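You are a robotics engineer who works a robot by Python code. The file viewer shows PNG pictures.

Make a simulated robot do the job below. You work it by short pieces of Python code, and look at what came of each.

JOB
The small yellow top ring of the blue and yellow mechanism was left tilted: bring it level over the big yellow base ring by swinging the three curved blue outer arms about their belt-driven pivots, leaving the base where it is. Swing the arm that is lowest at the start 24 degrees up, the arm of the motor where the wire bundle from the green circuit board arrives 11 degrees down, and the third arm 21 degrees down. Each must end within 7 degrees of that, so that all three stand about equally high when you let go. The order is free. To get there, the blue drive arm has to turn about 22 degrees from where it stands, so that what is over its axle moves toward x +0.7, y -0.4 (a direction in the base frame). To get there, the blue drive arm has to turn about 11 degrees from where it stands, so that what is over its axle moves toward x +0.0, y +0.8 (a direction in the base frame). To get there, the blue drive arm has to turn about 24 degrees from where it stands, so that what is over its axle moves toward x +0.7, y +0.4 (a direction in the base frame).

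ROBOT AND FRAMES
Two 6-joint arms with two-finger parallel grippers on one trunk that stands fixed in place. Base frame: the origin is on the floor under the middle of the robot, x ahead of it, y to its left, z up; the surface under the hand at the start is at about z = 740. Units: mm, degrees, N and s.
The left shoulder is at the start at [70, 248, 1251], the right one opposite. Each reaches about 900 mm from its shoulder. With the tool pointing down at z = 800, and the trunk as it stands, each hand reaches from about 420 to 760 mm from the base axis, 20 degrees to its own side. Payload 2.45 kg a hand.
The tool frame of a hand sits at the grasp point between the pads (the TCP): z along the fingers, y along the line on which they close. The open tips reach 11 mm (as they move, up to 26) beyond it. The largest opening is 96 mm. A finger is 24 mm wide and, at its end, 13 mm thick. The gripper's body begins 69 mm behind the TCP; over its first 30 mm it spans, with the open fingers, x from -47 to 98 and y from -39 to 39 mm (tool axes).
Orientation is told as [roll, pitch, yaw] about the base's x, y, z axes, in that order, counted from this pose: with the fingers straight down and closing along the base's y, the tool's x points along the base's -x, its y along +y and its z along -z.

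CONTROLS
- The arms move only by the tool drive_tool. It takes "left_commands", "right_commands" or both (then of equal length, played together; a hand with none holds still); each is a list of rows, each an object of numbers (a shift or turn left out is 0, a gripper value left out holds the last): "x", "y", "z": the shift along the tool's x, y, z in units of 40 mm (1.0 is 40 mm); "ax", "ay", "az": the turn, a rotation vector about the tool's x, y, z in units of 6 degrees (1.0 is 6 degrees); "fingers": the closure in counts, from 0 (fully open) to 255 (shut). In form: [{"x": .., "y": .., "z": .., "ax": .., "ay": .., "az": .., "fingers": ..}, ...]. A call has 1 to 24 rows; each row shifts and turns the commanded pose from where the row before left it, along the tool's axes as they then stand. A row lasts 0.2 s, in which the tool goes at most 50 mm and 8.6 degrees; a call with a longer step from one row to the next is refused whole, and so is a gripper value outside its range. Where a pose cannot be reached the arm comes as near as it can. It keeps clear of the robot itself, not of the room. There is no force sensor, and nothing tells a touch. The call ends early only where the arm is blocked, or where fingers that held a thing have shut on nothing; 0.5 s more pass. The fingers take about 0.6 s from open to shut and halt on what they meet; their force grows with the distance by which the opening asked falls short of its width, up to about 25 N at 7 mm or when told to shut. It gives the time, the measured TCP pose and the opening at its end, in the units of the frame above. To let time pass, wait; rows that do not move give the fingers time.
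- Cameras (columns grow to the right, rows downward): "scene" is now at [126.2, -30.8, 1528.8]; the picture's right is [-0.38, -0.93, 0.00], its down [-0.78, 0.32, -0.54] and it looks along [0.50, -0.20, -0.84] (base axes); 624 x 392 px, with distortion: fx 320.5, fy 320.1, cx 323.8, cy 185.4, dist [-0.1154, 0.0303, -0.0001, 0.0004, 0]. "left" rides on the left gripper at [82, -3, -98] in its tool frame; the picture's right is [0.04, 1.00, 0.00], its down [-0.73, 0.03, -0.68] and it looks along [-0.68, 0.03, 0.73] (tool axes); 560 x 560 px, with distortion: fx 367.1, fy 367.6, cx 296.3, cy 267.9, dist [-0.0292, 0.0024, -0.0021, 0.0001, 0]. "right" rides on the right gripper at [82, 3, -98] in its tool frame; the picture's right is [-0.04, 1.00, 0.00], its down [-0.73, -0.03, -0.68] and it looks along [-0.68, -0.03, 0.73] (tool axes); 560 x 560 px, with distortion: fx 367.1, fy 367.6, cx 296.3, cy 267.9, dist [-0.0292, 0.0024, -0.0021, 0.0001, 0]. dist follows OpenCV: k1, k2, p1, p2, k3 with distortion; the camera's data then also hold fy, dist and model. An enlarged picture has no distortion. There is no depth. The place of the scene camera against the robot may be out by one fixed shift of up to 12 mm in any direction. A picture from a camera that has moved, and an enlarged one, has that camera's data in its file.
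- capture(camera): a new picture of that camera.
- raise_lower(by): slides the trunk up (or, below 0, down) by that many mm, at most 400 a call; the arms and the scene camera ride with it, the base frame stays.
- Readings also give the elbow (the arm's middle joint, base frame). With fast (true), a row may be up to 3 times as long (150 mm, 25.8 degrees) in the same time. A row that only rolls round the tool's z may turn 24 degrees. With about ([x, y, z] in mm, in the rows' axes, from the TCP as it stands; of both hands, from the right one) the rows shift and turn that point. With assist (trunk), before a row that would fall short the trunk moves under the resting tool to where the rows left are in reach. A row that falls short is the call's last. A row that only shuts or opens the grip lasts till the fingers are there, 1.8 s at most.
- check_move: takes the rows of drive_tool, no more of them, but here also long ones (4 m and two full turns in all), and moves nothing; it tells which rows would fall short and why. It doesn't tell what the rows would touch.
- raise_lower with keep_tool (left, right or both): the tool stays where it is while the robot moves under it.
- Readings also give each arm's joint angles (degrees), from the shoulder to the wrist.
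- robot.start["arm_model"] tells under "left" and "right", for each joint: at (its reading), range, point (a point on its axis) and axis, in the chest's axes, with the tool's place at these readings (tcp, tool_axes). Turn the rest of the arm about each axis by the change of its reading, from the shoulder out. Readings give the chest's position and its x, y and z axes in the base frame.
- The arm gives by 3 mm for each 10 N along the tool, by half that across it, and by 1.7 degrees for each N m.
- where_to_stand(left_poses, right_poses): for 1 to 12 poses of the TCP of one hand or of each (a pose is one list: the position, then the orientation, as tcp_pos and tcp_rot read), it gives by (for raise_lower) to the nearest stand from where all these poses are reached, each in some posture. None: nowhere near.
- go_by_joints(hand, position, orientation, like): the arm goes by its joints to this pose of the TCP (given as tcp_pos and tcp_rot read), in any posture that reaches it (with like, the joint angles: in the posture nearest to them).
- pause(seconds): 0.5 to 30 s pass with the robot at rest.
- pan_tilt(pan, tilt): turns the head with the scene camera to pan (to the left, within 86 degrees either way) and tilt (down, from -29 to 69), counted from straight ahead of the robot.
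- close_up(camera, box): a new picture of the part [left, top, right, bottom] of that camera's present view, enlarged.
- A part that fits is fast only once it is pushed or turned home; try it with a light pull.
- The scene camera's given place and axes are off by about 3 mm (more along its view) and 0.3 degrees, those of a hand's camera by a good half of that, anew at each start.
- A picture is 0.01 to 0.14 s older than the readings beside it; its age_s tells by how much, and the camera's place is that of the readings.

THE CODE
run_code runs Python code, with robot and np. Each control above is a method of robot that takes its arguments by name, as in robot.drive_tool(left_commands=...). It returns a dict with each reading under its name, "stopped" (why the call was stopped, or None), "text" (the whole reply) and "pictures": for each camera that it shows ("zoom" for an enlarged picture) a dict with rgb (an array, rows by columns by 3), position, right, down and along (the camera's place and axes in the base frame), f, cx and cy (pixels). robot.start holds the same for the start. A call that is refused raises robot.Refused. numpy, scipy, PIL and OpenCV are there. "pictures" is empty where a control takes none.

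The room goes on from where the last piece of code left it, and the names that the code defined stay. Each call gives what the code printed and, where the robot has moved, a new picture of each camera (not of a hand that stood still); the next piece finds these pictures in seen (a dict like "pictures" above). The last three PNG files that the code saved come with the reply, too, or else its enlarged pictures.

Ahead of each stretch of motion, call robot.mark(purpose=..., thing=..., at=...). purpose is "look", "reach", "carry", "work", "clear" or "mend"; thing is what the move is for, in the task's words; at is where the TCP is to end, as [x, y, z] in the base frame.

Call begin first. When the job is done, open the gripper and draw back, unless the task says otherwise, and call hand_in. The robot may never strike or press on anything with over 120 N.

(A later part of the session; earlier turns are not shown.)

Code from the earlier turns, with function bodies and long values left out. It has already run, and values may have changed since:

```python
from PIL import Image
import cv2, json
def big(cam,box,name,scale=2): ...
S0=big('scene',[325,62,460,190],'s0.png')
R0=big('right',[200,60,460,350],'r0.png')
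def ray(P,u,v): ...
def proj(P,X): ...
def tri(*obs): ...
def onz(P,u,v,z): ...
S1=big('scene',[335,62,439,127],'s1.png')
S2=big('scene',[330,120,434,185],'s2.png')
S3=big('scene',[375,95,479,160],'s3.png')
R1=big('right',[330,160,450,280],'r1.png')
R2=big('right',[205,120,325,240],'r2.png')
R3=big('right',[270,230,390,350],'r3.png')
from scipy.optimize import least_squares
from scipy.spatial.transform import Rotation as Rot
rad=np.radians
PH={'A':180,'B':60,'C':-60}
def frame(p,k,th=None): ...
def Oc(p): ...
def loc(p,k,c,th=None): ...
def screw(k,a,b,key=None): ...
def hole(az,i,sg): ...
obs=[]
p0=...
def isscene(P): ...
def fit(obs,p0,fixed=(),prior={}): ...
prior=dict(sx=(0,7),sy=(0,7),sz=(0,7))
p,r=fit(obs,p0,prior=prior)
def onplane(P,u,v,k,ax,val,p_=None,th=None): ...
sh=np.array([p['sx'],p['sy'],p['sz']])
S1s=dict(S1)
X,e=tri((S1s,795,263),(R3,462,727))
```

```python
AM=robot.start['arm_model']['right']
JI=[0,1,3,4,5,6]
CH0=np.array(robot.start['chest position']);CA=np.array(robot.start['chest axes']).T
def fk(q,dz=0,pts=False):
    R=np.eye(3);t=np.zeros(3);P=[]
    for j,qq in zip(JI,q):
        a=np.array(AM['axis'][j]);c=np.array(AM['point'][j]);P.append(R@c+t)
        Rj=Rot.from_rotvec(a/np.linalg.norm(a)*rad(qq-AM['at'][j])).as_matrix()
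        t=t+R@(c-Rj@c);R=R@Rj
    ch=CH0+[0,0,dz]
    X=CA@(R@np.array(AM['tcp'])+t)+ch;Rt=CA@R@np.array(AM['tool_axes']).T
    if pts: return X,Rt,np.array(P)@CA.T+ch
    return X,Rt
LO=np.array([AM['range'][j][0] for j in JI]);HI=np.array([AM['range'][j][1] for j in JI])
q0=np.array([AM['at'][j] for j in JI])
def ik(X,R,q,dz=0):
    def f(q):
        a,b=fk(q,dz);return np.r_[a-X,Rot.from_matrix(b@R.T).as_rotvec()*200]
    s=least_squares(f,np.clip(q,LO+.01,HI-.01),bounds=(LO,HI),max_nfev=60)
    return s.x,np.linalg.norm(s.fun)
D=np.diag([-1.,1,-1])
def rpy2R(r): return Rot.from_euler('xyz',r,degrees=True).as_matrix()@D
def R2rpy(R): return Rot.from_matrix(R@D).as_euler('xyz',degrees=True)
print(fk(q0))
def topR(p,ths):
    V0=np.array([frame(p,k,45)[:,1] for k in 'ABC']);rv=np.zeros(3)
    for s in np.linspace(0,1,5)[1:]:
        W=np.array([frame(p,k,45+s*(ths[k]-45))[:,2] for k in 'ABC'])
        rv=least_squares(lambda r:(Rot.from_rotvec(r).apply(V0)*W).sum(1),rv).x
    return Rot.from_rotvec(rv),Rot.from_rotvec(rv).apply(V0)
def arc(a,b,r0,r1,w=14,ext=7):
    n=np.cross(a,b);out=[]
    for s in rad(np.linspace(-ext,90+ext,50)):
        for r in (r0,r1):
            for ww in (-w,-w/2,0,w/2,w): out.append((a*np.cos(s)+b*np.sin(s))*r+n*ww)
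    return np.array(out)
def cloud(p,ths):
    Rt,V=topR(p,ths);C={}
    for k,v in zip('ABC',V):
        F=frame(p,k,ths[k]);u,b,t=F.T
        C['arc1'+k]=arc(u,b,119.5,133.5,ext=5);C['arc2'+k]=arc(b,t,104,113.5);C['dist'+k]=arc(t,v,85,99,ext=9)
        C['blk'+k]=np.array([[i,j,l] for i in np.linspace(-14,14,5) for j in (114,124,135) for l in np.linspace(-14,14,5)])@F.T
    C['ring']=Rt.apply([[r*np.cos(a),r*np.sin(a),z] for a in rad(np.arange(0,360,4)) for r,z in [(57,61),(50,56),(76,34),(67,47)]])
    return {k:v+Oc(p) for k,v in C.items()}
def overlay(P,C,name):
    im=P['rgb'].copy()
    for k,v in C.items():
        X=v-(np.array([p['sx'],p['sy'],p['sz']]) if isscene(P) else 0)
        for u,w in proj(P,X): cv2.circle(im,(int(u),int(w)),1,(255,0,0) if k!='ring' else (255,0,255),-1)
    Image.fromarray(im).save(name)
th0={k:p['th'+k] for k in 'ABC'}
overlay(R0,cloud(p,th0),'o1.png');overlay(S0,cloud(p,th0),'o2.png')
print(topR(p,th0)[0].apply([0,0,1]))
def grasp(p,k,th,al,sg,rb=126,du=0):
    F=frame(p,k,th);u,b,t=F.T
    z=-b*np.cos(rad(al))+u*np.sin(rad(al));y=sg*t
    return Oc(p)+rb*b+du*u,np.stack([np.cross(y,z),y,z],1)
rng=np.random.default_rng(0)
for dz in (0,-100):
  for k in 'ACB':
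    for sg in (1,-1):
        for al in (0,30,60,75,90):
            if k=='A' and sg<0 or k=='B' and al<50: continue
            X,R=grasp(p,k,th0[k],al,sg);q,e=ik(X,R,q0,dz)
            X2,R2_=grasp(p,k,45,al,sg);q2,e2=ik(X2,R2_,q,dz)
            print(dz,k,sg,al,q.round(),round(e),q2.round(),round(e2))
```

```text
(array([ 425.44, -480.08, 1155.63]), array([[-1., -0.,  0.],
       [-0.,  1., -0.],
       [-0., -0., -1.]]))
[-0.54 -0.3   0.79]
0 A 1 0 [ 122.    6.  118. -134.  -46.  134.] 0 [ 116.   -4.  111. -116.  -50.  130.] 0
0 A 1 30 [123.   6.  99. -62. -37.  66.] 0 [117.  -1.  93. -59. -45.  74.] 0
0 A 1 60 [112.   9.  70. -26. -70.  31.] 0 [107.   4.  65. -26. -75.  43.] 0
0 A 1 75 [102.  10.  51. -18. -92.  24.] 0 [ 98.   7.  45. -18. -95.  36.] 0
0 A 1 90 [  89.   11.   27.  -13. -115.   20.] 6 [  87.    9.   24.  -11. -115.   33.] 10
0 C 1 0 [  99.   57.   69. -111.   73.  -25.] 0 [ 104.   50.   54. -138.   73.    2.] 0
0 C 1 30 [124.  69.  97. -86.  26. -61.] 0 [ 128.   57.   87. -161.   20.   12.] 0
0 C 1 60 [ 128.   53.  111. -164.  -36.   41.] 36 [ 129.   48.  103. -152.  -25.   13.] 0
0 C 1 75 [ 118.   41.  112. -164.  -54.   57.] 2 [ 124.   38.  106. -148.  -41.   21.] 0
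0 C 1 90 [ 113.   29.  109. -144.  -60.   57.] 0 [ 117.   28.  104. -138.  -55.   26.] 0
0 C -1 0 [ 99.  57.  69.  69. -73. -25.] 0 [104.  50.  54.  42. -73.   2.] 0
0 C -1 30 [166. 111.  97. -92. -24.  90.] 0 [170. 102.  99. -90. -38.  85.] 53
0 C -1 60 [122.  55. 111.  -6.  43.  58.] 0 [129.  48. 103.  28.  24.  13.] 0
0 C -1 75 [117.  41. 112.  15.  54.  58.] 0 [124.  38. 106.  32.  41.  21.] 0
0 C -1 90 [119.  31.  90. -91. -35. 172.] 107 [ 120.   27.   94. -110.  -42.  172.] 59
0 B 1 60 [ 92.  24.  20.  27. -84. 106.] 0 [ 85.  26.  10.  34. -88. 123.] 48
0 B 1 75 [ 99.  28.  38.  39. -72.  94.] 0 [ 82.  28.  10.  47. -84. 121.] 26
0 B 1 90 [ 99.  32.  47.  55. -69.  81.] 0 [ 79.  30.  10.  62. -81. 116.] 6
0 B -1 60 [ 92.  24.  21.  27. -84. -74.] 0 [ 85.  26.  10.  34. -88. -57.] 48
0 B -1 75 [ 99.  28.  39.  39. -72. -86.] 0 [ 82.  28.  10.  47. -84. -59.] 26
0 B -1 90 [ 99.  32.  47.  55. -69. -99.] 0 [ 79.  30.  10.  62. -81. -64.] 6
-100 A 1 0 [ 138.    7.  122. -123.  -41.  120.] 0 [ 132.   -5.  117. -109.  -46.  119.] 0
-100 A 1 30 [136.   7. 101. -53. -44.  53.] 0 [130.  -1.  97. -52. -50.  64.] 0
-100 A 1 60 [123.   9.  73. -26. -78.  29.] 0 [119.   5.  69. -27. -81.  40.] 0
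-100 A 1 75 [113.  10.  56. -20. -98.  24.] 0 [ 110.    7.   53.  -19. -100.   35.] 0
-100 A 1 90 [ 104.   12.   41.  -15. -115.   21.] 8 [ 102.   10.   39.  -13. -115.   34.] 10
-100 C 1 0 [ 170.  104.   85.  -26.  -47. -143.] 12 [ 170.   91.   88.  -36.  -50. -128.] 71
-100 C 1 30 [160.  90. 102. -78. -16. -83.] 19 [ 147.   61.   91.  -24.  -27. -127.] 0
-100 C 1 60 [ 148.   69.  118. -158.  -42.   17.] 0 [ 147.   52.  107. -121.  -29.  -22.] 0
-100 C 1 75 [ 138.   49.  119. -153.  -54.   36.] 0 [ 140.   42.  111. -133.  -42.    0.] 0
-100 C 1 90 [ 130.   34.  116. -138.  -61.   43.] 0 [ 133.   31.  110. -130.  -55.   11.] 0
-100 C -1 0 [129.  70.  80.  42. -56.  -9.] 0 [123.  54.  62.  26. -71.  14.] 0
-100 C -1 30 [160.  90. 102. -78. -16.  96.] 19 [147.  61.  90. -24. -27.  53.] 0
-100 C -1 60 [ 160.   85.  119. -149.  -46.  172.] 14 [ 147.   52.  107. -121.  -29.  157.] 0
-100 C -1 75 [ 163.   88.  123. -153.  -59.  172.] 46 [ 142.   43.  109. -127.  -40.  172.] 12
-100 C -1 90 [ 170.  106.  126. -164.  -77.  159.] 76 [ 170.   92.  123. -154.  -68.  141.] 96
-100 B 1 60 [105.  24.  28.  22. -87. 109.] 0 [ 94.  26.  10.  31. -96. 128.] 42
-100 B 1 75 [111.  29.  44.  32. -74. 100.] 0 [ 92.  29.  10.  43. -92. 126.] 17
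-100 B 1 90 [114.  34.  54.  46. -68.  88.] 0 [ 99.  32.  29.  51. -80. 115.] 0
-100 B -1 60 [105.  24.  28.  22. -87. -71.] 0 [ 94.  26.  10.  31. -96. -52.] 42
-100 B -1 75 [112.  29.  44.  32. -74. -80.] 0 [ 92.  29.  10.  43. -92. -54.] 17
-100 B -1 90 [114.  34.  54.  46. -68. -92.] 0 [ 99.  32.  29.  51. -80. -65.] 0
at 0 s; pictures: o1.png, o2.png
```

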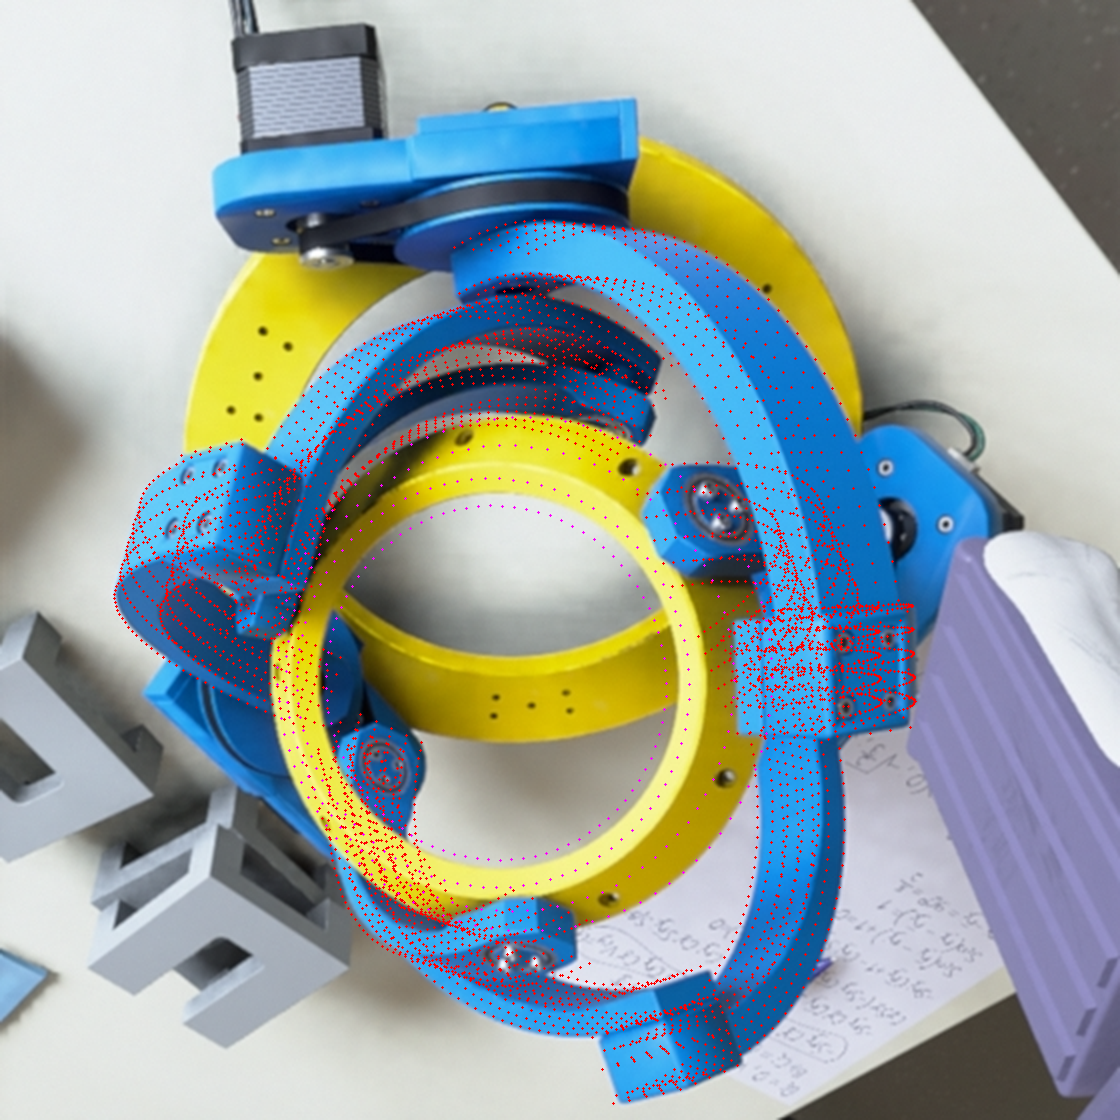

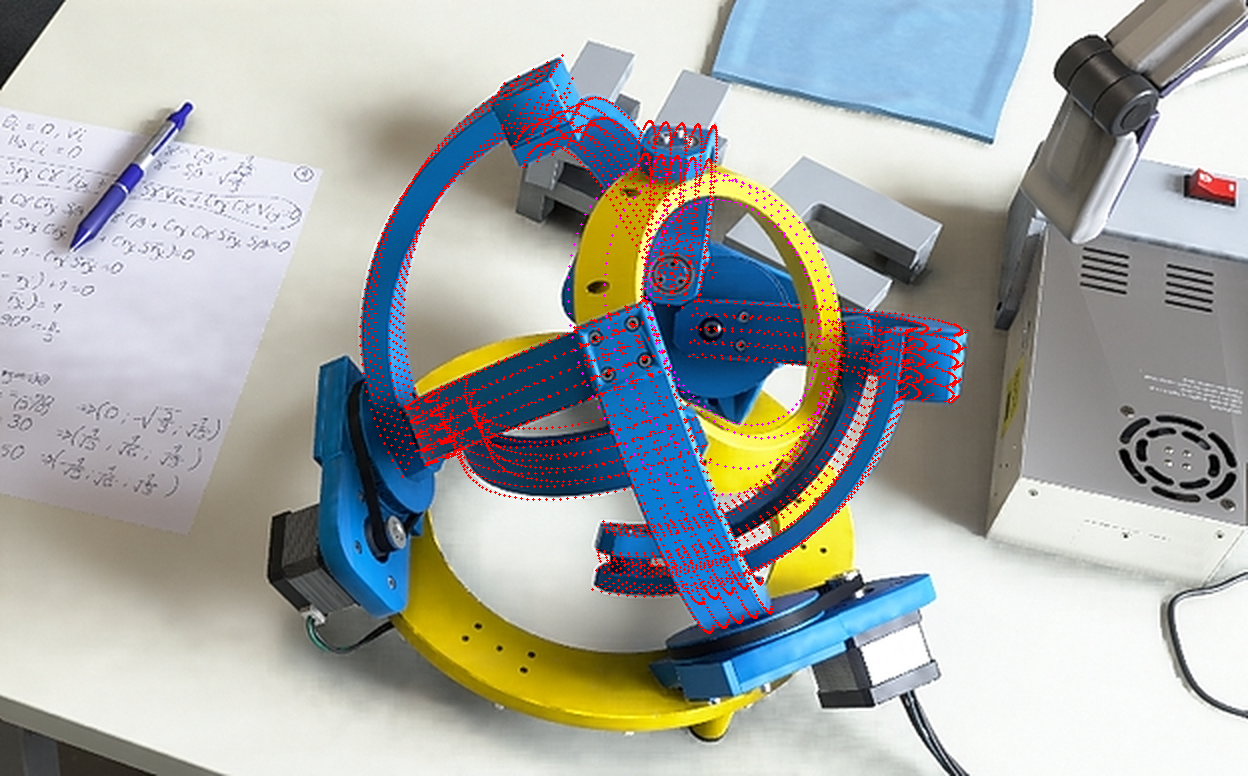

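```python
from scipy.spatial.transform import Slerp
from scipy.spatial import cKDTree
S0s=dict(S0);S0s['position']=S0['position']+sh
Rf=robot.start['pictures']['right'];Sf=dict(robot.start['pictures']['scene']);Sf['position']=Sf['position']+sh
print('psu fan',tri((S0s,1178,458),(Rf,99,136)),'switch',tri((S0s,1212,186),(Rf,52,237)))
print('table corner',tri((Sf,329,24),(Rf,282,407)),onz(Sf,230,155,740),onz(Sf,545,266,740))
G={'A':dict(al=25,sg=1,tb=122.5,tu=4),'C':dict(al=0,sg=-1,tb=117.5,tu=0.5),'B':dict(al=90,sg=1,tb=129.5,tu=13)}
TIP=25.5
def gp(p,k,th,back=0):
    g=G[k];X,R=grasp(p,k,th,g['al'],g['sg'],g['tb'],g['tu'])
    return X-R[:,2]*(TIP+back),R
poses=[]
for k in 'ACB':
    for th in (th0[k],45):
        X,R=gp(p,k,th);poses.append([float(v) for v in np.r_[X,R2rpy(R)]]);print(k,np.array(poses[-1]))
print(robot.where_to_stand(right_poses=poses)['text'])
seed={'A':[136,7,101,-53,-44,53],'C':[129,70,80,42,-56,-9],'B':[114,34,54,46,-68,88]}
for dz in (0,-60,-100,-140):
    for k in 'ACB':
        out=[]
        for th,bk in ((th0[k],60),(th0[k],0),(45,0),(45,60)):
            q,e=ik(*gp(p,k,th,bk),np.array(seed[k],float),dz);out.append((q.round().astype(int).tolist(),round(e)))
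        print(dz,k,out)
```

```text
psu fan (array([ 535.95, -745.12,  780.12]), [1.612652019332277, 1.6126520193325649]) switch (array([ 691.62, -883.68,  789.18]), [1.502078680899879, 1.5020786808996853])
table corner (array([1357.22, -558.36,  744.96]), [0.45026189022788965, 0.450261890227845]) [800.08   9.55 740.  ] [ 133.84 -660.7   740.  ]
A [ 555.74 -375.72  994.1   -28.02  -13.28  -11.27]
A [ 564.94 -353.42  979.36  -37.1   -15.81  -15.37]
C [ 526.89 -550.93  932.9    68.92   34.83  -57.27]
C [ 569.42 -557.33  973.69   45.     34.83  -57.27]
B [ 696.54 -427.29  995.02  -30.56   48.44 -155.55]
B [ 723.69 -458.32  973.28  -45.46   35.48 -177.54]
by: None
0 A [([134, -1, 108, -60, -35, 68], 0), ([126, 4, 105, -71, -34, 76], 0), ([120, -4, 98, -65, -43, 82], 0), ([127, -11, 100, -54, -43, 75], 0)]
0 C [([106, 67, 67, 55, -74, -20], 0), ([100, 59, 69, 66, -73, -24], 0), ([105, 51, 53, 40, -74, 3], 0), ([108, 56, 48, 34, -81, 7], 0)]
0 B [([105, 38, 48, 48, -73, 83], 0), ([100, 33, 47, 54, -70, 82], 0), ([80, 31, 10, 61, -82, 116], 6), ([83, 36, 10, 59, -87, 116], 5)]
-60 A [([141, -1, 108, -51, -39, 58], 0), ([134, 4, 106, -63, -37, 66], 0), ([128, -4, 101, -59, -45, 74], 0), ([134, -11, 101, -48, -46, 66], 0)]
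-60 C [([134, 81, 74, 26, -61, -2], 0), ([119, 67, 76, 50, -63, -16], 0), ([117, 54, 58, 30, -73, 10], 0), ([121, 58, 52, 24, -80, 14], 0)]
-60 B [([114, 39, 51, 42, -73, 88], 0), ([109, 34, 52, 48, -69, 85], 0), ([91, 32, 20, 55, -83, 116], 0), ([92, 36, 16, 53, -89, 119], 0)]
-100 A [([146, -1, 107, -46, -43, 51], 0), ([139, 4, 106, -58, -40, 60], 0), ([133, -4, 101, -56, -47, 69], 0), ([139, -11, 101, -44, -49, 61], 0)]
-100 C [([153, 90, 74, 3, -60, 17], 9), ([133, 74, 80, 34, -56, -5], 0), ([124, 56, 60, 25, -72, 15], 0), ([128, 59, 54, 19, -80, 19], 0)]
-100 B [([119, 39, 52, 39, -74, 92], 0), ([114, 34, 54, 45, -69, 89], 0), ([98, 33, 27, 51, -82, 117], 0), ([100, 37, 22, 49, -88, 119], 0)]
-140 A [([150, -1, 105, -42, -47, 45], 0), ([144, 4, 105, -53, -43, 53], 0), ([138, -4, 101, -52, -49, 63], 0), ([143, -11, 100, -41, -52, 56], 0)]
-140 C [([160, 90, 72, -3, -64, 24], 20), ([152, 84, 83, 10, -50, 15], 0), ([131, 56, 61, 20, -73, 20], 0), ([134, 59, 54, 15, -82, 23], 0)]
-140 B [([123, 39, 51, 36, -75, 96], 0), ([119, 35, 54, 42, -70, 93], 0), ([104, 33, 30, 48, -82, 119], 0), ([104, 37, 22, 46, -89, 122], 0)]
at 0 s; pictures: scene
```

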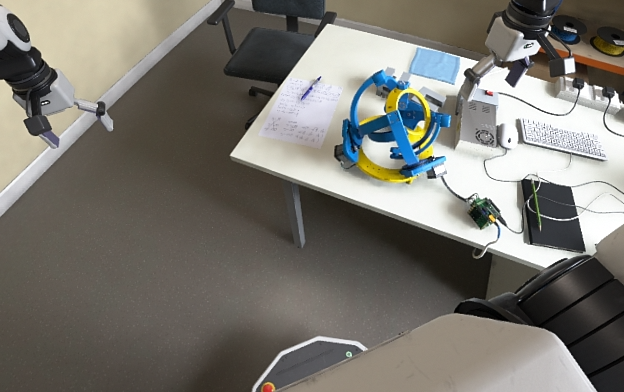

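```python
for ps in poses: print(np.array(ps), robot.where_to_stand(right_poses=[ps])['text'])
def rows_from(X0,R0_,path,fing=None):
    rows=[];X,R=np.array(X0,float),R0_
    for i,(Xn,Rn) in enumerate(path):
        d=R.T@(Xn-X)/40;w=np.degrees(Rot.from_matrix(R.T@Rn).as_rotvec())/6
        r=dict(zip(['x','y','z','ax','ay','az'],map(float,np.r_[d,w])))
        if fing is not None and fing[i] is not None: r['fingers']=float(fing[i])
        rows.append(r);X,R=Xn,Rn
    return rows
Xs,Rs=np.array(robot.start['right_tcp_pos']),rpy2R(robot.start['right_tcp_rot'])
print(robot.check_move(right_commands=rows_from(Xs,Rs,[gp(p,'A',34),gp(p,'A',45),gp(p,'C',69,50),gp(p,'C',69),gp(p,'C',45),gp(p,'B',24),gp(p,'B',35),gp(p,'B',40),gp(p,'B',43),gp(p,'B',45)]))['text'])
```

```text
[ 555.74 -375.72  994.1   -28.02  -13.28  -11.27] by: 0.0
[ 564.94 -353.42  979.36  -37.1   -15.81  -15.37] by: 0.0
[ 526.89 -550.93  932.9    68.92   34.83  -57.27] by: -100.0
[ 569.42 -557.33  973.69   45.     34.83  -57.27] by: -100.0
[ 696.54 -427.29  995.02  -30.56   48.44 -155.55] by: -100.0
[ 723.69 -458.32  973.28  -45.46   35.48 -177.54] by: None
right hand would fall short: row 10 (row 10: the arm is stretched; short by 7.0 mm and 2.0 degrees; the last pose is in reach with the trunk moved by -50.0 mm; with assist the robot looks for a place from which the rows are in reach)
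at 0 s; pictures: scene
```

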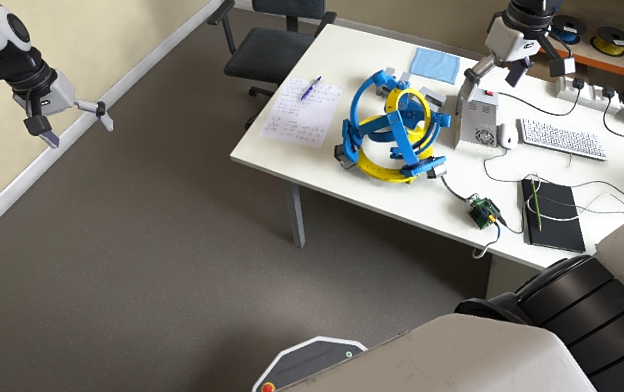

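```python
G['B']=dict(al=94,sg=1,tb=131,tu=12)
def boxd(Q,lo,hi):
    return np.linalg.norm(np.maximum(np.maximum(np.array(lo)-Q,Q-np.array(hi)),0),axis=1)
def clear(X,R,w,C,skip=()):
    tip=26-15*(w/96)**2.5
    B={'f+':([-12,w/2,tip-45],[12,w/2+15,tip]),'f-':([-12,-w/2-15,tip-45],[12,-w/2,tip]),
       'k+':([-16,w/2,-69],[16,w/2+32,tip-35]),'k-':([-16,-w/2-32,-69],[16,-w/2,tip-35]),
       'body':([-47,-39,-99],[98,39,-69]),'back':([-55,-55,-250],[110,55,-99])}
    best=(1e9,)
    for n,v in C.items():
        if n in skip: continue
        Q=(v-X)@R
        for b,(lo,hi) in B.items():
            d=boxd(Q,lo,hi).min()
            if d<best[0]: best=(round(float(d),1),b,n)
    return best
def bez(P,s):
    P=[np.array(a,float) for a in P]
    while len(P)>1: P=[(1-s)*a+s*b for a,b in zip(P,P[1:])]
    return P[0]
def sm(s): s=np.clip(s,0,1);return s*s*(3-2*s)
def curve(Pts,Rs_,n,r0=0,r1=1):
    # Bezier in position and (relative) rotation, even steps with eased ends
    rv=[Rot.from_matrix(Rs_[0].T@R).as_rotvec() for R in Rs_]
    def at(s):
        a=np.clip((s-r0)/(r1-r0),0,1)
        if r0>0 or r1<1: a=sm(a)
        return bez(Pts,s),Rs_[0]@Rot.from_rotvec(bez(rv,a)).as_matrix()
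    ss=np.linspace(0,1,300);A=[at(s) for s in ss]
    L=np.r_[0,np.cumsum([np.hypot(np.linalg.norm(b[0]-a[0])/45,np.degrees(Rot.from_matrix(a[1].T@b[1]).magnitude())/8.6) for a,b in zip(A,A[1:])])]
    w=np.minimum(np.minimum((np.arange(n)+.7)/2.7,(n-np.arange(n)-.4)/3),1);c=np.cumsum(w)/w.sum()
    return [at(s) for s in np.interp(c*L[-1],L,ss)]
def audit(X,R,path,ws,C,q,dz):
    T=cKDTree(np.vstack(list(C.values())))
    for (Xn,Rn),w in zip(path,ws):
        q,e=ik(Xn,Rn,q,dz);P=fk(q,dz,True)[2]
        fa=T.query(np.linspace(P[2],P[4],12))[0].min()
        print(Xn.round(),'step %.0f %.1f'%(np.linalg.norm(Xn-X),np.degrees(Rot.from_matrix(R.T@Rn).magnitude())),q.round(),round(e),clear(Xn,Rn,w,C),'forearm %.0f'%fa)
        X,R=Xn,Rn
    return q
DZ=-80
X1=Xs+[0,0,DZ]
XA,RA=gp(p,'A',th0['A'],45)
pa=curve([X1,X1+[30,40,10],gp(p,'A',th0['A'],85)[0],XA],[Rs,RA],8)
q=audit(X1,Rs,pa+[gp(p,'A',th0['A'])],[96,90,80,70,60,56,56,56,56],cloud(p,th0),q0,DZ)
t1=dict(th0,A=45);t2=dict(t1,C=45);t3=dict(t2,B=45)
print('A->C')
Xa,Ra=gp(p,'A',45);Xc,Rc=gp(p,'C',th0['C'],40)
pc=curve([Xa,gp(p,'A',45,130)[0],[440,-470,1060],gp(p,'C',th0['C'],95)[0],Xc],[Ra,Rc],22,0.03,1)
q=audit(Xa,Ra,pc+[gp(p,'C',th0['C'])],[56]*30,cloud(p,t1),q,DZ)
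print('C->B')
Xa,Ra=gp(p,'C',45);Xc,Rc=gp(p,'B',th0['B'],50)
pb=curve([Xa,gp(p,'C',45,90)[0],gp(p,'B',th0['B'],130)[0],Xc],[Ra,Rc],18,0.05,1)
q=audit(Xa,Ra,pb+[gp(p,'B',th0['B'])],[56]*30,cloud(p,t2),q,DZ)
for k,t in (('A',th0),('C',t1),('B',t2)):
    print(k,[clear(*gp(p,k,a),28,cloud(p,dict(t,**{k:a})),skip=['blk'+k,'arc1'+k,'arc2'+k]) for a in np.linspace(th0[k],45,4)])
```

```text
[ 436. -474. 1074.] step 9 1.8 [167.  50. 112. -58. -64.  20.] 0 (122.9, 'f+', 'blkA') forearm 320
[ 450. -456. 1076.] step 23 3.9 [164.  43. 113. -56. -58.  24.] 0 (107.6, 'f+', 'blkA') forearm 311
[ 474. -426. 1074.] step 39 5.6 [159.  31. 114. -52. -50.  29.] 0 (86.1, 'f+', 'blkA') forearm 298
[ 499. -397. 1070.] step 39 5.4 [154.  20. 113. -48. -44.  34.] 0 (69.4, 'f+', 'blkA') forearm 287
[ 523. -370. 1061.] step 38 5.8 [150.  10. 110. -46. -41.  39.] 0 (57.6, 'f+', 'blkA') forearm 280
[ 542. -353. 1048.] step 28 5.9 [145.   3. 108. -46. -40.  47.] 0 (46.4, 'f-', 'blkA') forearm 272
[ 550. -351. 1037.] step 13 4.2 [143.   1. 107. -50. -40.  54.] 0 (36.6, 'f-', 'blkA') forearm 263
[ 551. -353. 1033.] step 5 1.6 [142.   0. 107. -52. -40.  57.] 0 (32.6, 'f+', 'blkA') forearm 258
[ 556. -376.  994.] step 45 0.0 [137.   4. 106. -61. -38.  63.] 0 (10.5, 'f+', 'arc2A') forearm 213
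A->C
[ 564. -347.  987.] step 10 0.0 [132.  -5. 101. -56. -46.  70.] 0 (13.5, 'f+', 'arc1A') forearm 224
[ 559. -337. 1008.] step 23 1.1 [135.  -7. 103. -52. -46.  68.] 0 (19.2, 'f+', 'blkA') forearm 246
[ 546. -339. 1027.] step 23 5.9 [140.  -4. 106. -48. -43.  65.] 0 (34.1, 'f+', 'blkA') forearm 261
[ 535. -351. 1036.] step 18 6.7 [143.   1. 108. -47. -41.  65.] 0 (37.0, 'f+', 'blkA') forearm 264
[ 525. -365. 1039.] step 17 6.8 [146.   8. 110. -48. -39.  64.] 0 (36.7, 'f+', 'blkA') forearm 265
[ 517. -379. 1040.] step 17 6.8 [149.  15. 112. -49. -38.  65.] 0 (36.3, 'f+', 'blkA') forearm 267
[ 509. -395. 1040.] step 17 6.8 [151.  23. 113. -51. -38.  65.] 0 (39.6, 'f+', 'blkA') forearm 270
[ 502. -411. 1038.] step 17 6.8 [153.  31. 113. -52. -39.  65.] 0 (47.0, 'f+', 'blkA') forearm 275
[ 496. -427. 1035.] step 17 6.8 [156.  40. 113. -54. -40.  64.] 0 (56.4, 'f+', 'blkA') forearm 282
[ 491. -443. 1031.] step 17 6.8 [159.  49. 112. -56. -42.  63.] 0 (65.5, 'f+', 'blkA') forearm 291
[ 486. -459. 1027.] step 17 6.8 [163.  58. 111. -58. -46.  63.] 0 (75.9, 'f+', 'blkA') forearm 294
[ 482. -475. 1022.] step 17 6.8 [168.  69. 109. -61. -51.  63.] 0 (81.7, 'f-', 'blkC') forearm 284
[ 479. -491. 1016.] step 17 6.8 [170.  75. 105. -58. -54.  60.] 7 (73.9, 'f-', 'blkC') forearm 273
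[ 476. -506. 1009.] step 17 6.8 [170.  79.  99. -53. -56.  55.] 16 (66.5, 'f-', 'blkC') forearm 263
[ 475. -521. 1002.] step 17 6.8 [170.  83.  94. -48. -58.  49.] 23 (60.2, 'f-', 'blkC') forearm 257
[ 474. -536.  994.] step 17 6.8 [170.  87.  89. -42. -60.  44.] 26 (52.3, 'f+', 'blkC') forearm 255
[ 474. -550.  986.] step 17 6.8 [169.  90.  84. -36. -61.  39.] 27 (45.3, 'f+', 'blkC') forearm 256
[ 476. -563.  977.] step 16 6.9 [163.  90.  79. -24. -60.  30.] 24 (42.6, 'f+', 'blkC') forearm 260
[ 480. -575.  966.] step 16 6.9 [158.  90.  77. -11. -59.  22.] 17 (43.5, 'f+', 'blkC') forearm 265
[ 486. -582.  956.] step 14 5.9 [153.  90.  76.  -1. -58.  16.] 8 (42.2, 'f+', 'blkC') forearm 267
[ 495. -582.  948.] step 12 3.3 [156.  93.  77.  -3. -55.  18.] 0 (35.6, 'f+', 'blkC') forearm 262
[ 500. -578.  945.] step 7 0.5 [163.  99.  77. -13. -56.  25.] 0 (29.4, 'f+', 'blkC') forearm 255
[ 527. -551.  933.] step 40 0.0 [170. 105.  81. -26. -51.  34.] 8 (10.8, 'f-', 'arc2C') forearm 218
C->B
[ 567. -563.  978.] step 7 0.0 [170.  91.  85. -36. -53.  50.] 67 (13.7, 'f-', 'arc1C') forearm 245
[ 563. -573.  991.] step 17 0.9 [123.  56.  57.  25. -75.  15.] 0 (13.9, 'f-', 'blkC') forearm 238
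[ 565. -579. 1004.] step 15 4.6 [123.  56.  55.  25. -77.  21.] 0 (20.8, 'f-', 'blkC') forearm 250
[ 570. -578. 1013.] step 10 5.1 [123.  55.  54.  25. -78.  27.] 0 (23.3, 'f-', 'blkC') forearm 252
[ 575. -575. 1019.] step 9 5.2 [123.  55.  53.  26. -79.  33.] 0 (22.6, 'f-', 'blkC') forearm 252
[ 582. -571. 1024.] step 9 5.2 [123.  54.  53.  27. -79.  38.] 0 (19.9, 'f-', 'blkC') forearm 250
[ 588. -565. 1029.] step 10 5.1 [122.  53.  52.  28. -79.  44.] 0 (16.8, 'f-', 'blkC') forearm 247
[ 596. -559. 1032.] step 10 5.1 [122.  52.  52.  30. -79.  49.] 0 (18.3, 'f-', 'blkC') forearm 243
[ 603. -553. 1035.] step 10 5.1 [121.  51.  52.  31. -79.  54.] 0 (25.3, 'f-', 'blkC') forearm 238
[ 611. -545. 1037.] step 11 5.0 [121.  50.  52.  32. -78.  59.] 0 (35.1, 'f-', 'blkC') forearm 232
[ 619. -537. 1038.] step 12 5.0 [121.  49.  52.  34. -78.  64.] 0 (45.2, 'f-', 'blkC') forearm 226
[ 627. -528. 1039.] step 12 4.9 [120.  47.  53.  35. -77.  69.] 0 (52.5, 'k-', 'blkC') forearm 218
[ 636. -518. 1039.] step 13 4.8 [120.  46.  53.  37. -76.  74.] 0 (60.8, 'k-', 'blkC') forearm 210
[ 646. -507. 1038.] step 15 4.7 [119.  45.  53.  39. -75.  79.] 0 (57.8, 'f+', 'ring') forearm 201
[ 656. -494. 1035.] step 17 4.4 [118.  43.  53.  41. -74.  83.] 0 (53.0, 'f+', 'ring') forearm 190
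[ 666. -480. 1030.] step 18 3.3 [117.  41.  54.  43. -73.  85.] 0 (45.6, 'f+', 'arc2B') forearm 178
[ 673. -470. 1024.] step 14 1.2 [116.  40.  54.  44. -72.  86.] 0 (32.4, 'f+', 'arc2B') forearm 168
[ 675. -465. 1021.] step 6 0.1 [116.  40.  54.  45. -72.  86.] 0 (27.0, 'f+', 'arc2B') forearm 163
[ 696. -428.  995.] step 50 0.0 [112.  35.  55.  51. -69.  84.] 0 (7.1, 'f+', 'arc2B') forearm 128
A [(35.2, 'f-', 'ring'), (34.7, 'f+', 'distA'), (32.7, 'f+', 'distA'), (30.9, 'f-', 'distA')]
C [(18.5, 'f+', 'distC'), (18.6, 'f+', 'distC'), (18.9, 'f+', 'distC'), (19.5, 'f+', 'distC')]
B [(16.6, 'k-', 'distB'), (16.6, 'k-', 'distB'), (16.6, 'k-', 'distB'), (16.5, 'k-', 'distB')]
at 0 s; pictures: none, as the robot has not moved
```

```python
DZ=0
G['B']=dict(al=96,sg=1,tb=131,tu=11)
XA,RA=gp(p,'A',th0['A'],45)
pa=curve([Xs,Xs+[40,50,-10],gp(p,'A',th0['A'],100)[0],XA],[Rs,RA],9)
q=audit(Xs,Rs,pa+[gp(p,'A',th0['A'])],[96,90,80,70,60,56,56,56,56,56],cloud(p,th0),q0,DZ)
print('A->C')
Xa,Ra=gp(p,'A',45);Xc,Rc=gp(p,'C',th0['C'],40)
pc=curve([Xa,gp(p,'A',45,130)[0],[440,-470,1000],gp(p,'C',th0['C'],85)[0],Xc],[Ra,Rc],22,0.03,1)
q=audit(Xa,Ra,pc+[gp(p,'C',th0['C'])],[56]*30,cloud(p,t1),q,DZ)
print('C->B')
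Xa,Ra=gp(p,'C',45);Xc,Rc=gp(p,'B',th0['B'],50)
pb=curve([Xa,gp(p,'C',45,100)[0],gp(p,'B',th0['B'],130)[0],Xc],[Ra,Rc],15,0.05,1)
q=audit(Xa,Ra,pb+[gp(p,'B',th0['B'])],[56]*30,cloud(p,t2),q,DZ)
q=audit(Xc,Rc,[gp(p,'B',45),gp(p,'B',45,40)],[56]*30,cloud(p,t3),q,DZ)
print(robot.check_move(right_commands=rows_from(Xs,Rs,[pa[4],gp(p,'A',34),gp(p,'A',45)]+pc[3::2]+[gp(p,'C',69),gp(p,'C',45),pb[3],pb[9],gp(p,'B',24),gp(p,'B',45),gp(p,'B',46),gp(p,'B',48),gp(p,'B',50)]))['text'])
```

```text
[ 436. -474. 1151.] step 9 1.5 [167.  50. 112. -58. -64.  20.] 0 (182.3, 'f+', 'blkA') forearm 390
[ 449. -457. 1145.] step 22 3.3 [163.  44. 113. -57. -58.  24.] 0 (164.4, 'f+', 'blkA') forearm 377
[ 470. -430. 1133.] step 37 4.8 [157.  33. 114. -55. -49.  30.] 0 (136.2, 'f+', 'blkA') forearm 355
[ 492. -403. 1117.] step 38 4.7 [152.  24. 114. -53. -41.  36.] 0 (110.8, 'f+', 'blkA') forearm 334
[ 512. -378. 1098.] step 37 4.8 [146.  15. 113. -52. -36.  43.] 0 (88.3, 'f+', 'blkA') forearm 314
[ 531. -358. 1076.] step 36 5.2 [141.   7. 111. -53. -34.  51.] 0 (70.7, 'f+', 'blkA') forearm 296
[ 545. -349. 1053.] step 28 5.1 [136.   2. 109. -56. -33.  61.] 0 (51.2, 'f-', 'blkA') forearm 278
[ 550. -351. 1038.] step 16 3.4 [133.   1. 107. -61. -34.  68.] 0 (37.6, 'f-', 'blkA') forearm 264
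[ 551. -353. 1033.] step 6 1.3 [132.   0. 107. -63. -35.  70.] 0 (32.6, 'f+', 'blkA') forearm 258
[ 556. -376.  994.] step 45 0.0 [126.   4. 105. -71. -34.  76.] 0 (10.5, 'f+', 'arc2A') forearm 213
A->C
[ 564. -347.  987.] step 10 0.0 [121.  -5.  99. -63. -43.  81.] 0 (13.6, 'f+', 'arc1A') forearm 223
[ 558. -336. 1006.] step 23 1.2 [125.  -7. 101. -60. -42.  79.] 0 (18.8, 'f+', 'blkA') forearm 245
[ 545. -340. 1021.] step 20 6.2 [129.  -4. 105. -58. -38.  78.] 0 (29.5, 'f+', 'blkA') forearm 255
[ 534. -351. 1024.] step 16 6.7 [132.   2. 109. -59. -34.  79.] 0 (29.8, 'f+', 'blkA') forearm 254
[ 525. -365. 1025.] step 17 6.7 [134.   8. 111. -62. -31.  81.] 0 (26.5, 'f+', 'blkA') forearm 252
[ 517. -380. 1023.] step 17 6.7 [136.  15. 113. -64. -29.  81.] 0 (23.6, 'f+', 'blkA') forearm 251
[ 510. -395. 1020.] step 17 6.7 [138.  23. 114. -67. -27.  81.] 0 (23.2, 'f+', 'blkA') forearm 252
[ 503. -410. 1017.] step 17 6.6 [140.  31. 114. -68. -27.  79.] 0 (30.0, 'f+', 'blkA') forearm 255
[ 497. -426. 1013.] step 17 6.6 [142.  40. 113. -68. -27.  75.] 0 (38.6, 'f+', 'blkA') forearm 261
[ 492. -441. 1008.] step 17 6.7 [144.  48. 112. -66. -28.  70.] 0 (48.4, 'f+', 'arc1A') forearm 271
[ 488. -457. 1004.] step 17 6.7 [146.  57. 110. -63. -30.  65.] 0 (59.4, 'f+', 'arc1A') forearm 272
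[ 484. -472.  999.] step 17 6.7 [149.  66. 108. -60. -32.  59.] 0 (67.8, 'f-', 'blkC') forearm 263
[ 481. -488.  994.] step 16 6.7 [153.  74. 105. -58. -36.  54.] 0 (60.0, 'f-', 'blkC') forearm 256
[ 479. -503.  988.] step 16 6.7 [159.  85. 101. -60. -43.  52.] 0 (53.2, 'f-', 'blkC') forearm 253
[ 477. -518.  983.] step 16 6.7 [161.  90.  96. -54. -46.  45.] 4 (48.5, 'f-', 'blkC') forearm 249
[ 477. -532.  977.] step 16 6.8 [157.  90.  91. -40. -45.  34.] 5 (38.1, 'f+', 'blkC') forearm 250
[ 477. -546.  971.] step 15 6.8 [153.  90.  87. -25. -45.  24.] 2 (31.4, 'f+', 'blkC') forearm 255
[ 479. -560.  965.] step 15 6.8 [160.  98.  82. -30. -51.  26.] 0 (31.2, 'f+', 'blkC') forearm 261
[ 482. -572.  959.] step 14 6.9 [166. 106.  77. -32. -57.  28.] 0 (35.7, 'f+', 'blkC') forearm 265
[ 488. -580.  952.] step 12 6.0 [170. 110.  72. -32. -60.  28.] 1 (37.8, 'f+', 'blkC') forearm 266
[ 495. -581.  947.] step 9 3.5 [170. 112.  71. -29. -59.  27.] 7 (34.7, 'f+', 'blkC') forearm 263
[ 500. -578.  945.] step 7 0.7 [170. 112.  72. -29. -57.  28.] 10 (29.4, 'f+', 'blkC') forearm 258
[ 527. -551.  933.] step 40 0.0 [170. 115.  78. -33. -49.  31.] 24 (10.8, 'f-', 'arc2C') forearm 224
C->B
[ 566. -564.  979.] step 9 0.0 [170. 102.  85. -46. -51.  49.] 78 (13.7, 'f-', 'blkC') forearm 254
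[ 562. -577.  994.] step 20 1.3 [170.  99.  83. -43. -53.  49.] 74 (17.5, 'f-', 'blkC') forearm 268
[ 564. -582. 1010.] step 16 6.0 [170.  97.  82. -41. -53.  55.] 75 (26.4, 'f-', 'blkC') forearm 278
[ 571. -580. 1019.] step 11 6.5 [170.  97.  83. -39. -53.  61.] 78 (27.4, 'f-', 'blkC') forearm 280
[ 578. -575. 1025.] step 11 6.5 [170.  96.  84. -38. -51.  68.] 82 (24.5, 'f-', 'blkC') forearm 279
[ 587. -568. 1030.] step 12 6.5 [170.  96.  85. -38. -50.  75.] 86 (20.1, 'f-', 'blkC') forearm 277
[ 596. -560. 1034.] step 13 6.4 [170.  96.  87. -37. -48.  82.] 91 (20.9, 'f-', 'blkC') forearm 273
[ 605. -551. 1036.] step 13 6.3 [170.  96.  88. -37. -45.  90.] 96 (29.7, 'f-', 'blkC') forearm 269
[ 615. -541. 1038.] step 14 6.3 [170.  96.  90. -38. -43.  97.] 102 (41.7, 'f-', 'blkC') forearm 264
[ 626. -529. 1038.] step 16 6.1 [170.  96.  92. -38. -40. 104.] 109 (50.8, 'k-', 'blkC') forearm 258
[ 637. -516. 1037.] step 17 6.0 [170.  97.  94. -39. -38. 111.] 117 (59.3, 'body', 'blkC') forearm 252
[ 649. -501. 1034.] step 20 5.7 [170.  98.  96. -41. -35. 119.] 126 (51.0, 'body', 'blkC') forearm 244
[ 662. -485. 1029.] step 21 4.3 [170.  99.  98. -44. -32. 126.] 137 (47.6, 'body', 'blkC') forearm 236
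[ 670. -472. 1023.] step 17 1.8 [170. 101. 100. -47. -31. 129.] 145 (33.9, 'f+', 'arc2B') forearm 230
[ 673. -467. 1020.] step 7 0.2 [170. 102. 100. -48. -30. 130.] 149 (27.1, 'f+', 'arc2B') forearm 227
[ 695. -429.  995.] step 50 0.0 [170. 108. 104. -59. -27. 136.] 174 (6.3, 'f+', 'arc2B') forearm 208
[ 722. -460.  974.] step 67 20.7 [170. 110. 101. -62. -26. 156.] 195 (6.3, 'f+', 'arc2B') forearm 202
[ 704. -489.  994.] step 40 0.0 [170. 105.  98. -54. -28. 151.] 175 (17.5, 'f+', 'arc2B') forearm 217
right hand would fall short: row 10, 11, 12, 22 (row 10: the arm can't take that pose from this posture; short by 31.0 mm and 14.0 degrees; the last pose is in reach with the trunk moved by -50.0 mm; with assist the robot looks for a place from which the rows are in reach)
at 0 s; pictures: scene
```

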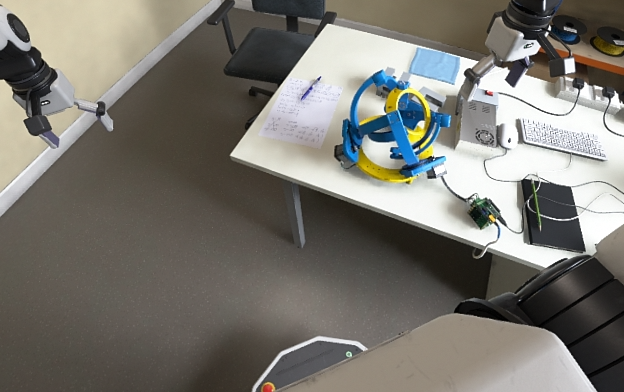

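```python
def jcurve(Q,n,dz=0):
    ss=np.linspace(0,1,200);A=[fk(bez(Q,s),dz) for s in ss]
    L=np.r_[0,np.cumsum([np.hypot(np.linalg.norm(b[0]-a[0])/45,np.degrees(Rot.from_matrix(a[1].T@b[1]).magnitude())/8.6) for a,b in zip(A,A[1:])])]
    w=np.minimum(np.minimum((np.arange(n)+.7)/2.7,(n-np.arange(n)-.4)/3),1);c=np.cumsum(w)/w.sum()
    out=[fk(bez(Q,s),dz) for s in np.interp(c*L[-1],L,ss)]
    return [(a,Rot.from_matrix(b).as_matrix()) for a,b in out]
seed={'A':np.array([126.,4,105,-71,-34,76]),'C':np.array([100.,59,69,66,-73,-24]),'B':np.array([100.,33,47,54,-70,82])}
def planAC(p,n=23):
    qa=ik(*gp(p,'A',45),seed['A'])[0];qa2=ik(*gp(p,'A',45,120),seed['A'])[0]
    qc=ik(*gp(p,'C',p['thC'],40),seed['C'])[0];qc2=ik(*gp(p,'C',p['thC'],75),seed['C'])[0]
    qm=np.array([140,62,128,-25,-5,40.])
    path=jcurve([qa,qa2,qm,qc2,qc],n);path[-1]=gp(p,'C',p['thC'],40)
    return path,qa
pc,qa=planAC(p)
q=audit(*gp(p,'A',45),pc+[gp(p,'C',th0['C'])],[56]*30,cloud(p,t1),qa,0)
print(robot.check_move(right_commands=rows_from(Xs,Rs,[pa[4],gp(p,'A',34),gp(p,'A',45)]+pc[2::2]+[gp(p,'C',69),gp(p,'C',45),pb[3],pb[9],gp(p,'B',24),gp(p,'B',45),gp(p,'B',45,40)]))['text'])
```

```text
[ 565. -347.  988.] step 11 0.2 [121.  -5.  99. -63. -43.  80.] 0 (13.5, 'f+', 'blkA') forearm 224
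[ 557. -341. 1002.] step 17 3.4 [124.  -5. 100. -57. -42.  76.] 0 (13.3, 'f+', 'blkA') forearm 239
[ 542. -345. 1007.] step 16 7.2 [127.  -1. 102. -51. -40.  70.] 0 (19.4, 'f+', 'blkA') forearm 239
[ 528. -351. 1005.] step 15 7.3 [128.   3. 103. -45. -39.  66.] 0 (21.7, 'f+', 'blkA') forearm 233
[ 516. -356. 1000.] step 15 7.3 [129.   8. 104. -41. -37.  61.] 0 (22.9, 'f+', 'blkA') forearm 226
[ 504. -361.  993.] step 14 7.4 [130.  13. 104. -36. -37.  57.] 0 (26.6, 'f+', 'arc1A') forearm 217
[ 494. -365.  986.] step 13 7.4 [130.  18. 104. -31. -36.  52.] 0 (28.1, 'f+', 'arc1A') forearm 209
[ 486. -369.  978.] step 12 7.5 [129.  23. 104. -26. -36.  47.] 0 (29.1, 'f+', 'arc1A') forearm 203
[ 478. -373.  970.] step 12 7.5 [129.  29. 103. -20. -36.  42.] 0 (28.5, 'f+', 'arc1A') forearm 198
[ 472. -378.  962.] step 11 7.5 [128.  34. 102. -15. -37.  37.] 0 (24.3, 'k+', 'blkA') forearm 196
[ 468. -384.  954.] step 11 7.5 [127.  39. 101.  -9. -39.  32.] 0 (16.4, 'k+', 'arc1A') forearm 198
[ 465. -392.  946.] step 11 7.5 [126.  43.  99.  -3. -40.  27.] 0 (11.6, 'k+', 'arc1A') forearm 188
[ 463. -402.  939.] step 12 7.5 [124.  48.  96.   4. -43.  21.] 0 (7.3, 'f+', 'arc1A') forearm 170
[ 464. -415.  934.] step 14 7.3 [122.  52.  93.  10. -46.  16.] 0 (5.4, 'f+', 'arc1A') forearm 160
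[ 466. -431.  929.] step 17 7.1 [120.  55.  90.  17. -49.  10.] 0 (17.3, 'f+', 'arc1A') forearm 158
[ 469. -451.  927.] step 20 6.9 [118.  58.  87.  23. -52.   5.] 0 (25.2, 'body', 'blkC') forearm 166
[ 473. -473.  926.] step 22 6.6 [116.  61.  84.  29. -56.   0.] 0 (25.1, 'f+', 'ring') forearm 180
[ 477. -497.  927.] step 24 6.3 [113.  63.  80.  36. -60.  -5.] 0 (17.1, 'k+', 'blkC') forearm 199
[ 481. -521.  930.] step 25 6.2 [111.  64.  77.  42. -64.  -9.] 0 (8.1, 'f+', 'blkC') forearm 219
[ 486. -546.  935.] step 26 6.1 [109.  65.  73.  48. -67. -14.] 0 (4.8, 'f+', 'blkC') forearm 238
[ 491. -567.  941.] step 22 5.3 [106.  65.  70.  53. -71. -18.] 0 (21.6, 'f+', 'blkC') forearm 252
[ 496. -578.  945.] step 12 3.4 [105.  65.  68.  57. -73. -20.] 0 (30.1, 'f+', 'blkC') forearm 257
[ 500. -578.  945.] step 4 1.1 [104.  64.  68.  59. -74. -22.] 0 (29.4, 'f+', 'blkC') forearm 255
[ 527. -551.  933.] step 40 0.0 [100.  59.  69.  66. -73. -24.] 0 (10.8, 'f-', 'arc2C') forearm 215
every row is in reach
at 0 s; pictures: scene
```

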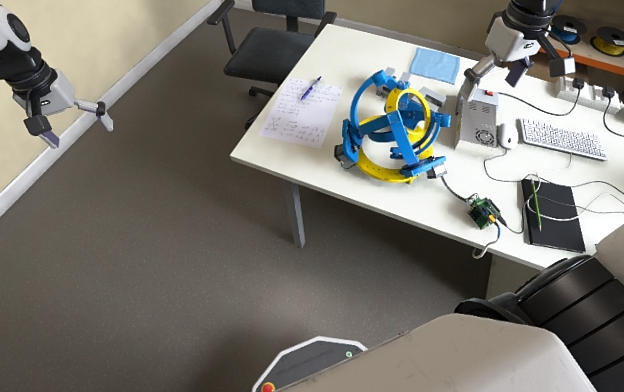

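```python
from scipy.optimize import minimize
import time
def clr(X,R,w,V):
    tip=26-15*(w/96)**2.5
    Q=(V-X)@R;Q[:,1]=np.abs(Q[:,1])
    return min(boxd(Q,lo,hi).min() for lo,hi in [([-12,0,tip-45],[12,w/2+15,tip]),([-16,0,-69],[16,w/2+32,tip-35]),([-47,0,-99],[98,39,-69]),([-55,0,-250],[110,55,-99])])
def ctrlAC(p):
    qa=ik(*gp(p,'A',45),seed['A'])[0];qa2=ik(*gp(p,'A',45,85),seed['A'])[0]
    qc=ik(*gp(p,'C',p['thC'],45),seed['C'])[0]
    return qa,qa2,qc
qa,qa2,qc=ctrlAC(p)
V=np.vstack([v[::1 if 'blk' in k else 3] for k,v in cloud(p,t1).items()]);V=V[V[:,0]<620]
ss=np.linspace(0,1,25)
def resid(x):
    Q=[qa,qa2]+list(x.reshape(-1,6))+[qc];qs=[bez(Q,s) for s in ss];A=[fk(q) for q in qs];r=[]
    for a,b,q1,q2 in zip(A,A[1:],qs,qs[1:]):
        r+=list((b[0]-a[0])/25)+list(np.degrees(Rot.from_matrix(a[1].T@b[1]).as_rotvec())/6)+list((q2-q1)/20)
    for s,q,a in zip(ss,qs,A):
        need=np.interp(s,[0,.08,.2,.8,1],[0,5,34,34,25])
        r+=[max(0,need-clr(*a,56,V))*.7,max(0,q[1]-72)*.7,max(0,q[4]+28)*.7]
    return np.array(r)
t=time.time()
x0=np.concatenate([qa2+(qc-qa2)*s+np.array([15,0,12,0,0,0]) for s in (.25,.5,.75)])
sol=least_squares(resid,x0,max_nfev=25,diff_step=1e-3);print(time.time()-t,sol.cost);xAC=sol.x
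def planAC(p,n=23):
    qa,qa2,qc=ctrlAC(p)
    path=jcurve([qa,qa2]+list(xAC.reshape(-1,6))+[qc],n);path[-1]=gp(p,'C',p['thC'],45)
    return path,qa
pc,qa=planAC(p)
q=audit(*gp(p,'A',45),pc+[gp(p,'C',th0['C'])],[56]*30,cloud(p,t1),qa,0)
print(robot.check_move(right_commands=rows_from(Xs,Rs,[pa[4],gp(p,'A',34),gp(p,'A',45)]+pc[2::2]+[gp(p,'C',69),gp(p,'C',45),pb[3],pb[9],gp(p,'B',24),gp(p,'B',45),gp(p,'B',45,40)]))['text'])
```

```text
2.2529428005218506 23.00473704088075
[ 565. -347.  988.] step 10 0.3 [122.  -5.  99. -63. -43.  80.] 0 (13.4, 'f+', 'blkA') forearm 224
[ 562. -339. 1006.] step 20 3.0 [125.  -5. 100. -57. -42.  77.] 0 (17.4, 'f+', 'blkA') forearm 243
[ 557. -334. 1024.] step 20 6.8 [129.  -4. 101. -50. -39.  72.] 0 (34.6, 'f+', 'blkA') forearm 260
[ 552. -331. 1036.] step 12 7.5 [132.  -1. 102. -43. -37.  68.] 0 (47.1, 'f+', 'blkA') forearm 270
[ 549. -330. 1043.] step 8 7.7 [134.   3. 103. -37. -35.  63.] 0 (53.0, 'f-', 'blkA') forearm 275
[ 547. -330. 1046.] step 4 7.8 [136.   7. 104. -30. -33.  58.] 0 (54.4, 'f-', 'blkA') forearm 277
[ 546. -332. 1047.] step 3 7.8 [137.  12. 104. -24. -32.  52.] 0 (53.3, 'f-', 'blkA') forearm 274
[ 544. -337. 1045.] step 5 7.8 [137.  18. 104. -18. -31.  46.] 0 (49.8, 'f-', 'blkA') forearm 269
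[ 541. -344. 1041.] step 9 7.7 [137.  24. 104. -12. -31.  39.] 0 (45.2, 'f-', 'blkA') forearm 262
[ 535. -352. 1034.] step 12 7.5 [137.  30. 103.  -6. -31.  31.] 0 (40.6, 'f-', 'blkA') forearm 254
[ 528. -360. 1027.] step 14 7.4 [136.  36. 103.  -0. -32.  23.] 0 (38.5, 'f-', 'blkA') forearm 249
[ 519. -368. 1020.] step 14 7.4 [136.  42. 103.   5. -34.  15.] 0 (38.1, 'f+', 'blkA') forearm 247
[ 509. -375. 1015.] step 13 7.5 [135.  49. 102.  10. -36.   8.] 0 (38.3, 'f+', 'blkA') forearm 234
[ 502. -382. 1011.] step 12 7.5 [134.  54. 101.  15. -39.   0.] 0 (39.8, 'f+', 'blkA') forearm 216
[ 497. -393. 1007.] step 13 7.5 [133.  59.  99.  21. -43.  -7.] 0 (41.6, 'f+', 'blkA') forearm 201
[ 495. -411. 1002.] step 18 7.0 [130.  62.  96.  26. -48. -12.] 0 (44.0, 'f-', 'arc1A') forearm 192
[ 496. -434.  994.] step 25 6.2 [127.  65.  93.  32. -53. -16.] 0 (49.3, 'f-', 'arc1A') forearm 190
[ 497. -462.  984.] step 30 5.4 [123.  66.  88.  38. -57. -18.] 0 (54.7, 'body', 'blkC') forearm 196
[ 498. -493.  974.] step 33 4.8 [119.  66.  83.  43. -62. -20.] 0 (46.5, 'k-', 'blkC') forearm 208
[ 498. -526.  963.] step 34 4.3 [114.  66.  78.  48. -66. -21.] 0 (25.8, 'f+', 'blkC') forearm 226
[ 498. -556.  954.] step 31 3.4 [109.  66.  73.  53. -70. -21.] 0 (19.0, 'f+', 'blkC') forearm 243
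[ 497. -574.  948.] step 20 1.9 [105.  65.  69.  56. -73. -21.] 0 (29.5, 'f+', 'blkC') forearm 255
[ 497. -581.  946.] step 7 0.7 [104.  65.  68.  58. -74. -21.] 0 (33.9, 'f+', 'blkC') forearm 260
[ 527. -551.  933.] step 45 0.0 [100.  59.  69.  66. -73. -24.] 0 (10.8, 'f-', 'arc2C') forearm 215
every row is in reach
at 0 s; pictures: scene
```

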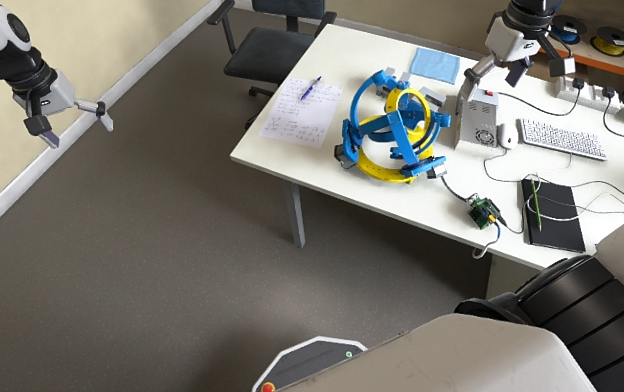

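```python
cmd=[Xs.copy(),Rs.copy()]
def go(path,fing=None):
    global last
    rows=rows_from(cmd[0],cmd[1],path,fing)
    last=robot.drive_tool(right_commands=rows)
    cmd[0],cmd[1]=path[-1]
    X=np.array(last['right_tcp_pos']);R=rpy2R(last['right_tcp_rot'])
    print(last['text']);print('stopped',last['stopped'],'err tool',(X-cmd[0])@R,np.degrees(Rot.from_matrix(cmd[1].T@R).as_rotvec()))
    return last
robot.mark(purpose='reach',thing='blue arm of the motor with the wire bundle',at=[float(v) for v in gp(p,'A',th0['A'])[0]])
go(pa,[10,30,55,80,100,106,106,106,106])
```

```text
time: 3.0
left_tcp_pos: [680.3, 249.0, 1084.7]
left_tcp_rot: [-0.1, 0.1, 0.0]
left_opening: 96.0
left_joint angles: [124.5, 0.0, 0.0, 67.7, 0.1, -56.6, 0.0]
left_elbow: [395.4, 247.9, 1437.9]
right_tcp_pos: [548.8, -354.0, 1033.6]
right_tcp_rot: [-27.9, -13.0, -11.2]
right_opening: 55.7
right_joint angles: [133.0, 0.5, 0.0, 108.7, -63.5, -34.2, 71.1]
right_elbow: [366.6, -249.7, 1488.0]
right joints allow a turn about the tool's z of: [100.0, -240.0]
trunk travel left (down, up): [-735.0, 105.0]
chest position: [5.7, -0.6, 1250.8]
chest axes: [[1.0, 0.0, -0.0046], [0.0, 1.0, 0.0001], [0.0046, -0.0001, 1.0]]
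head pan, tilt: [-22.2, 57.3]
stopped None err tool [ 1.69 -1.64 -0.55] [-0.14  0.21 -0.19]
at 3 s; pictures: scene, right
```

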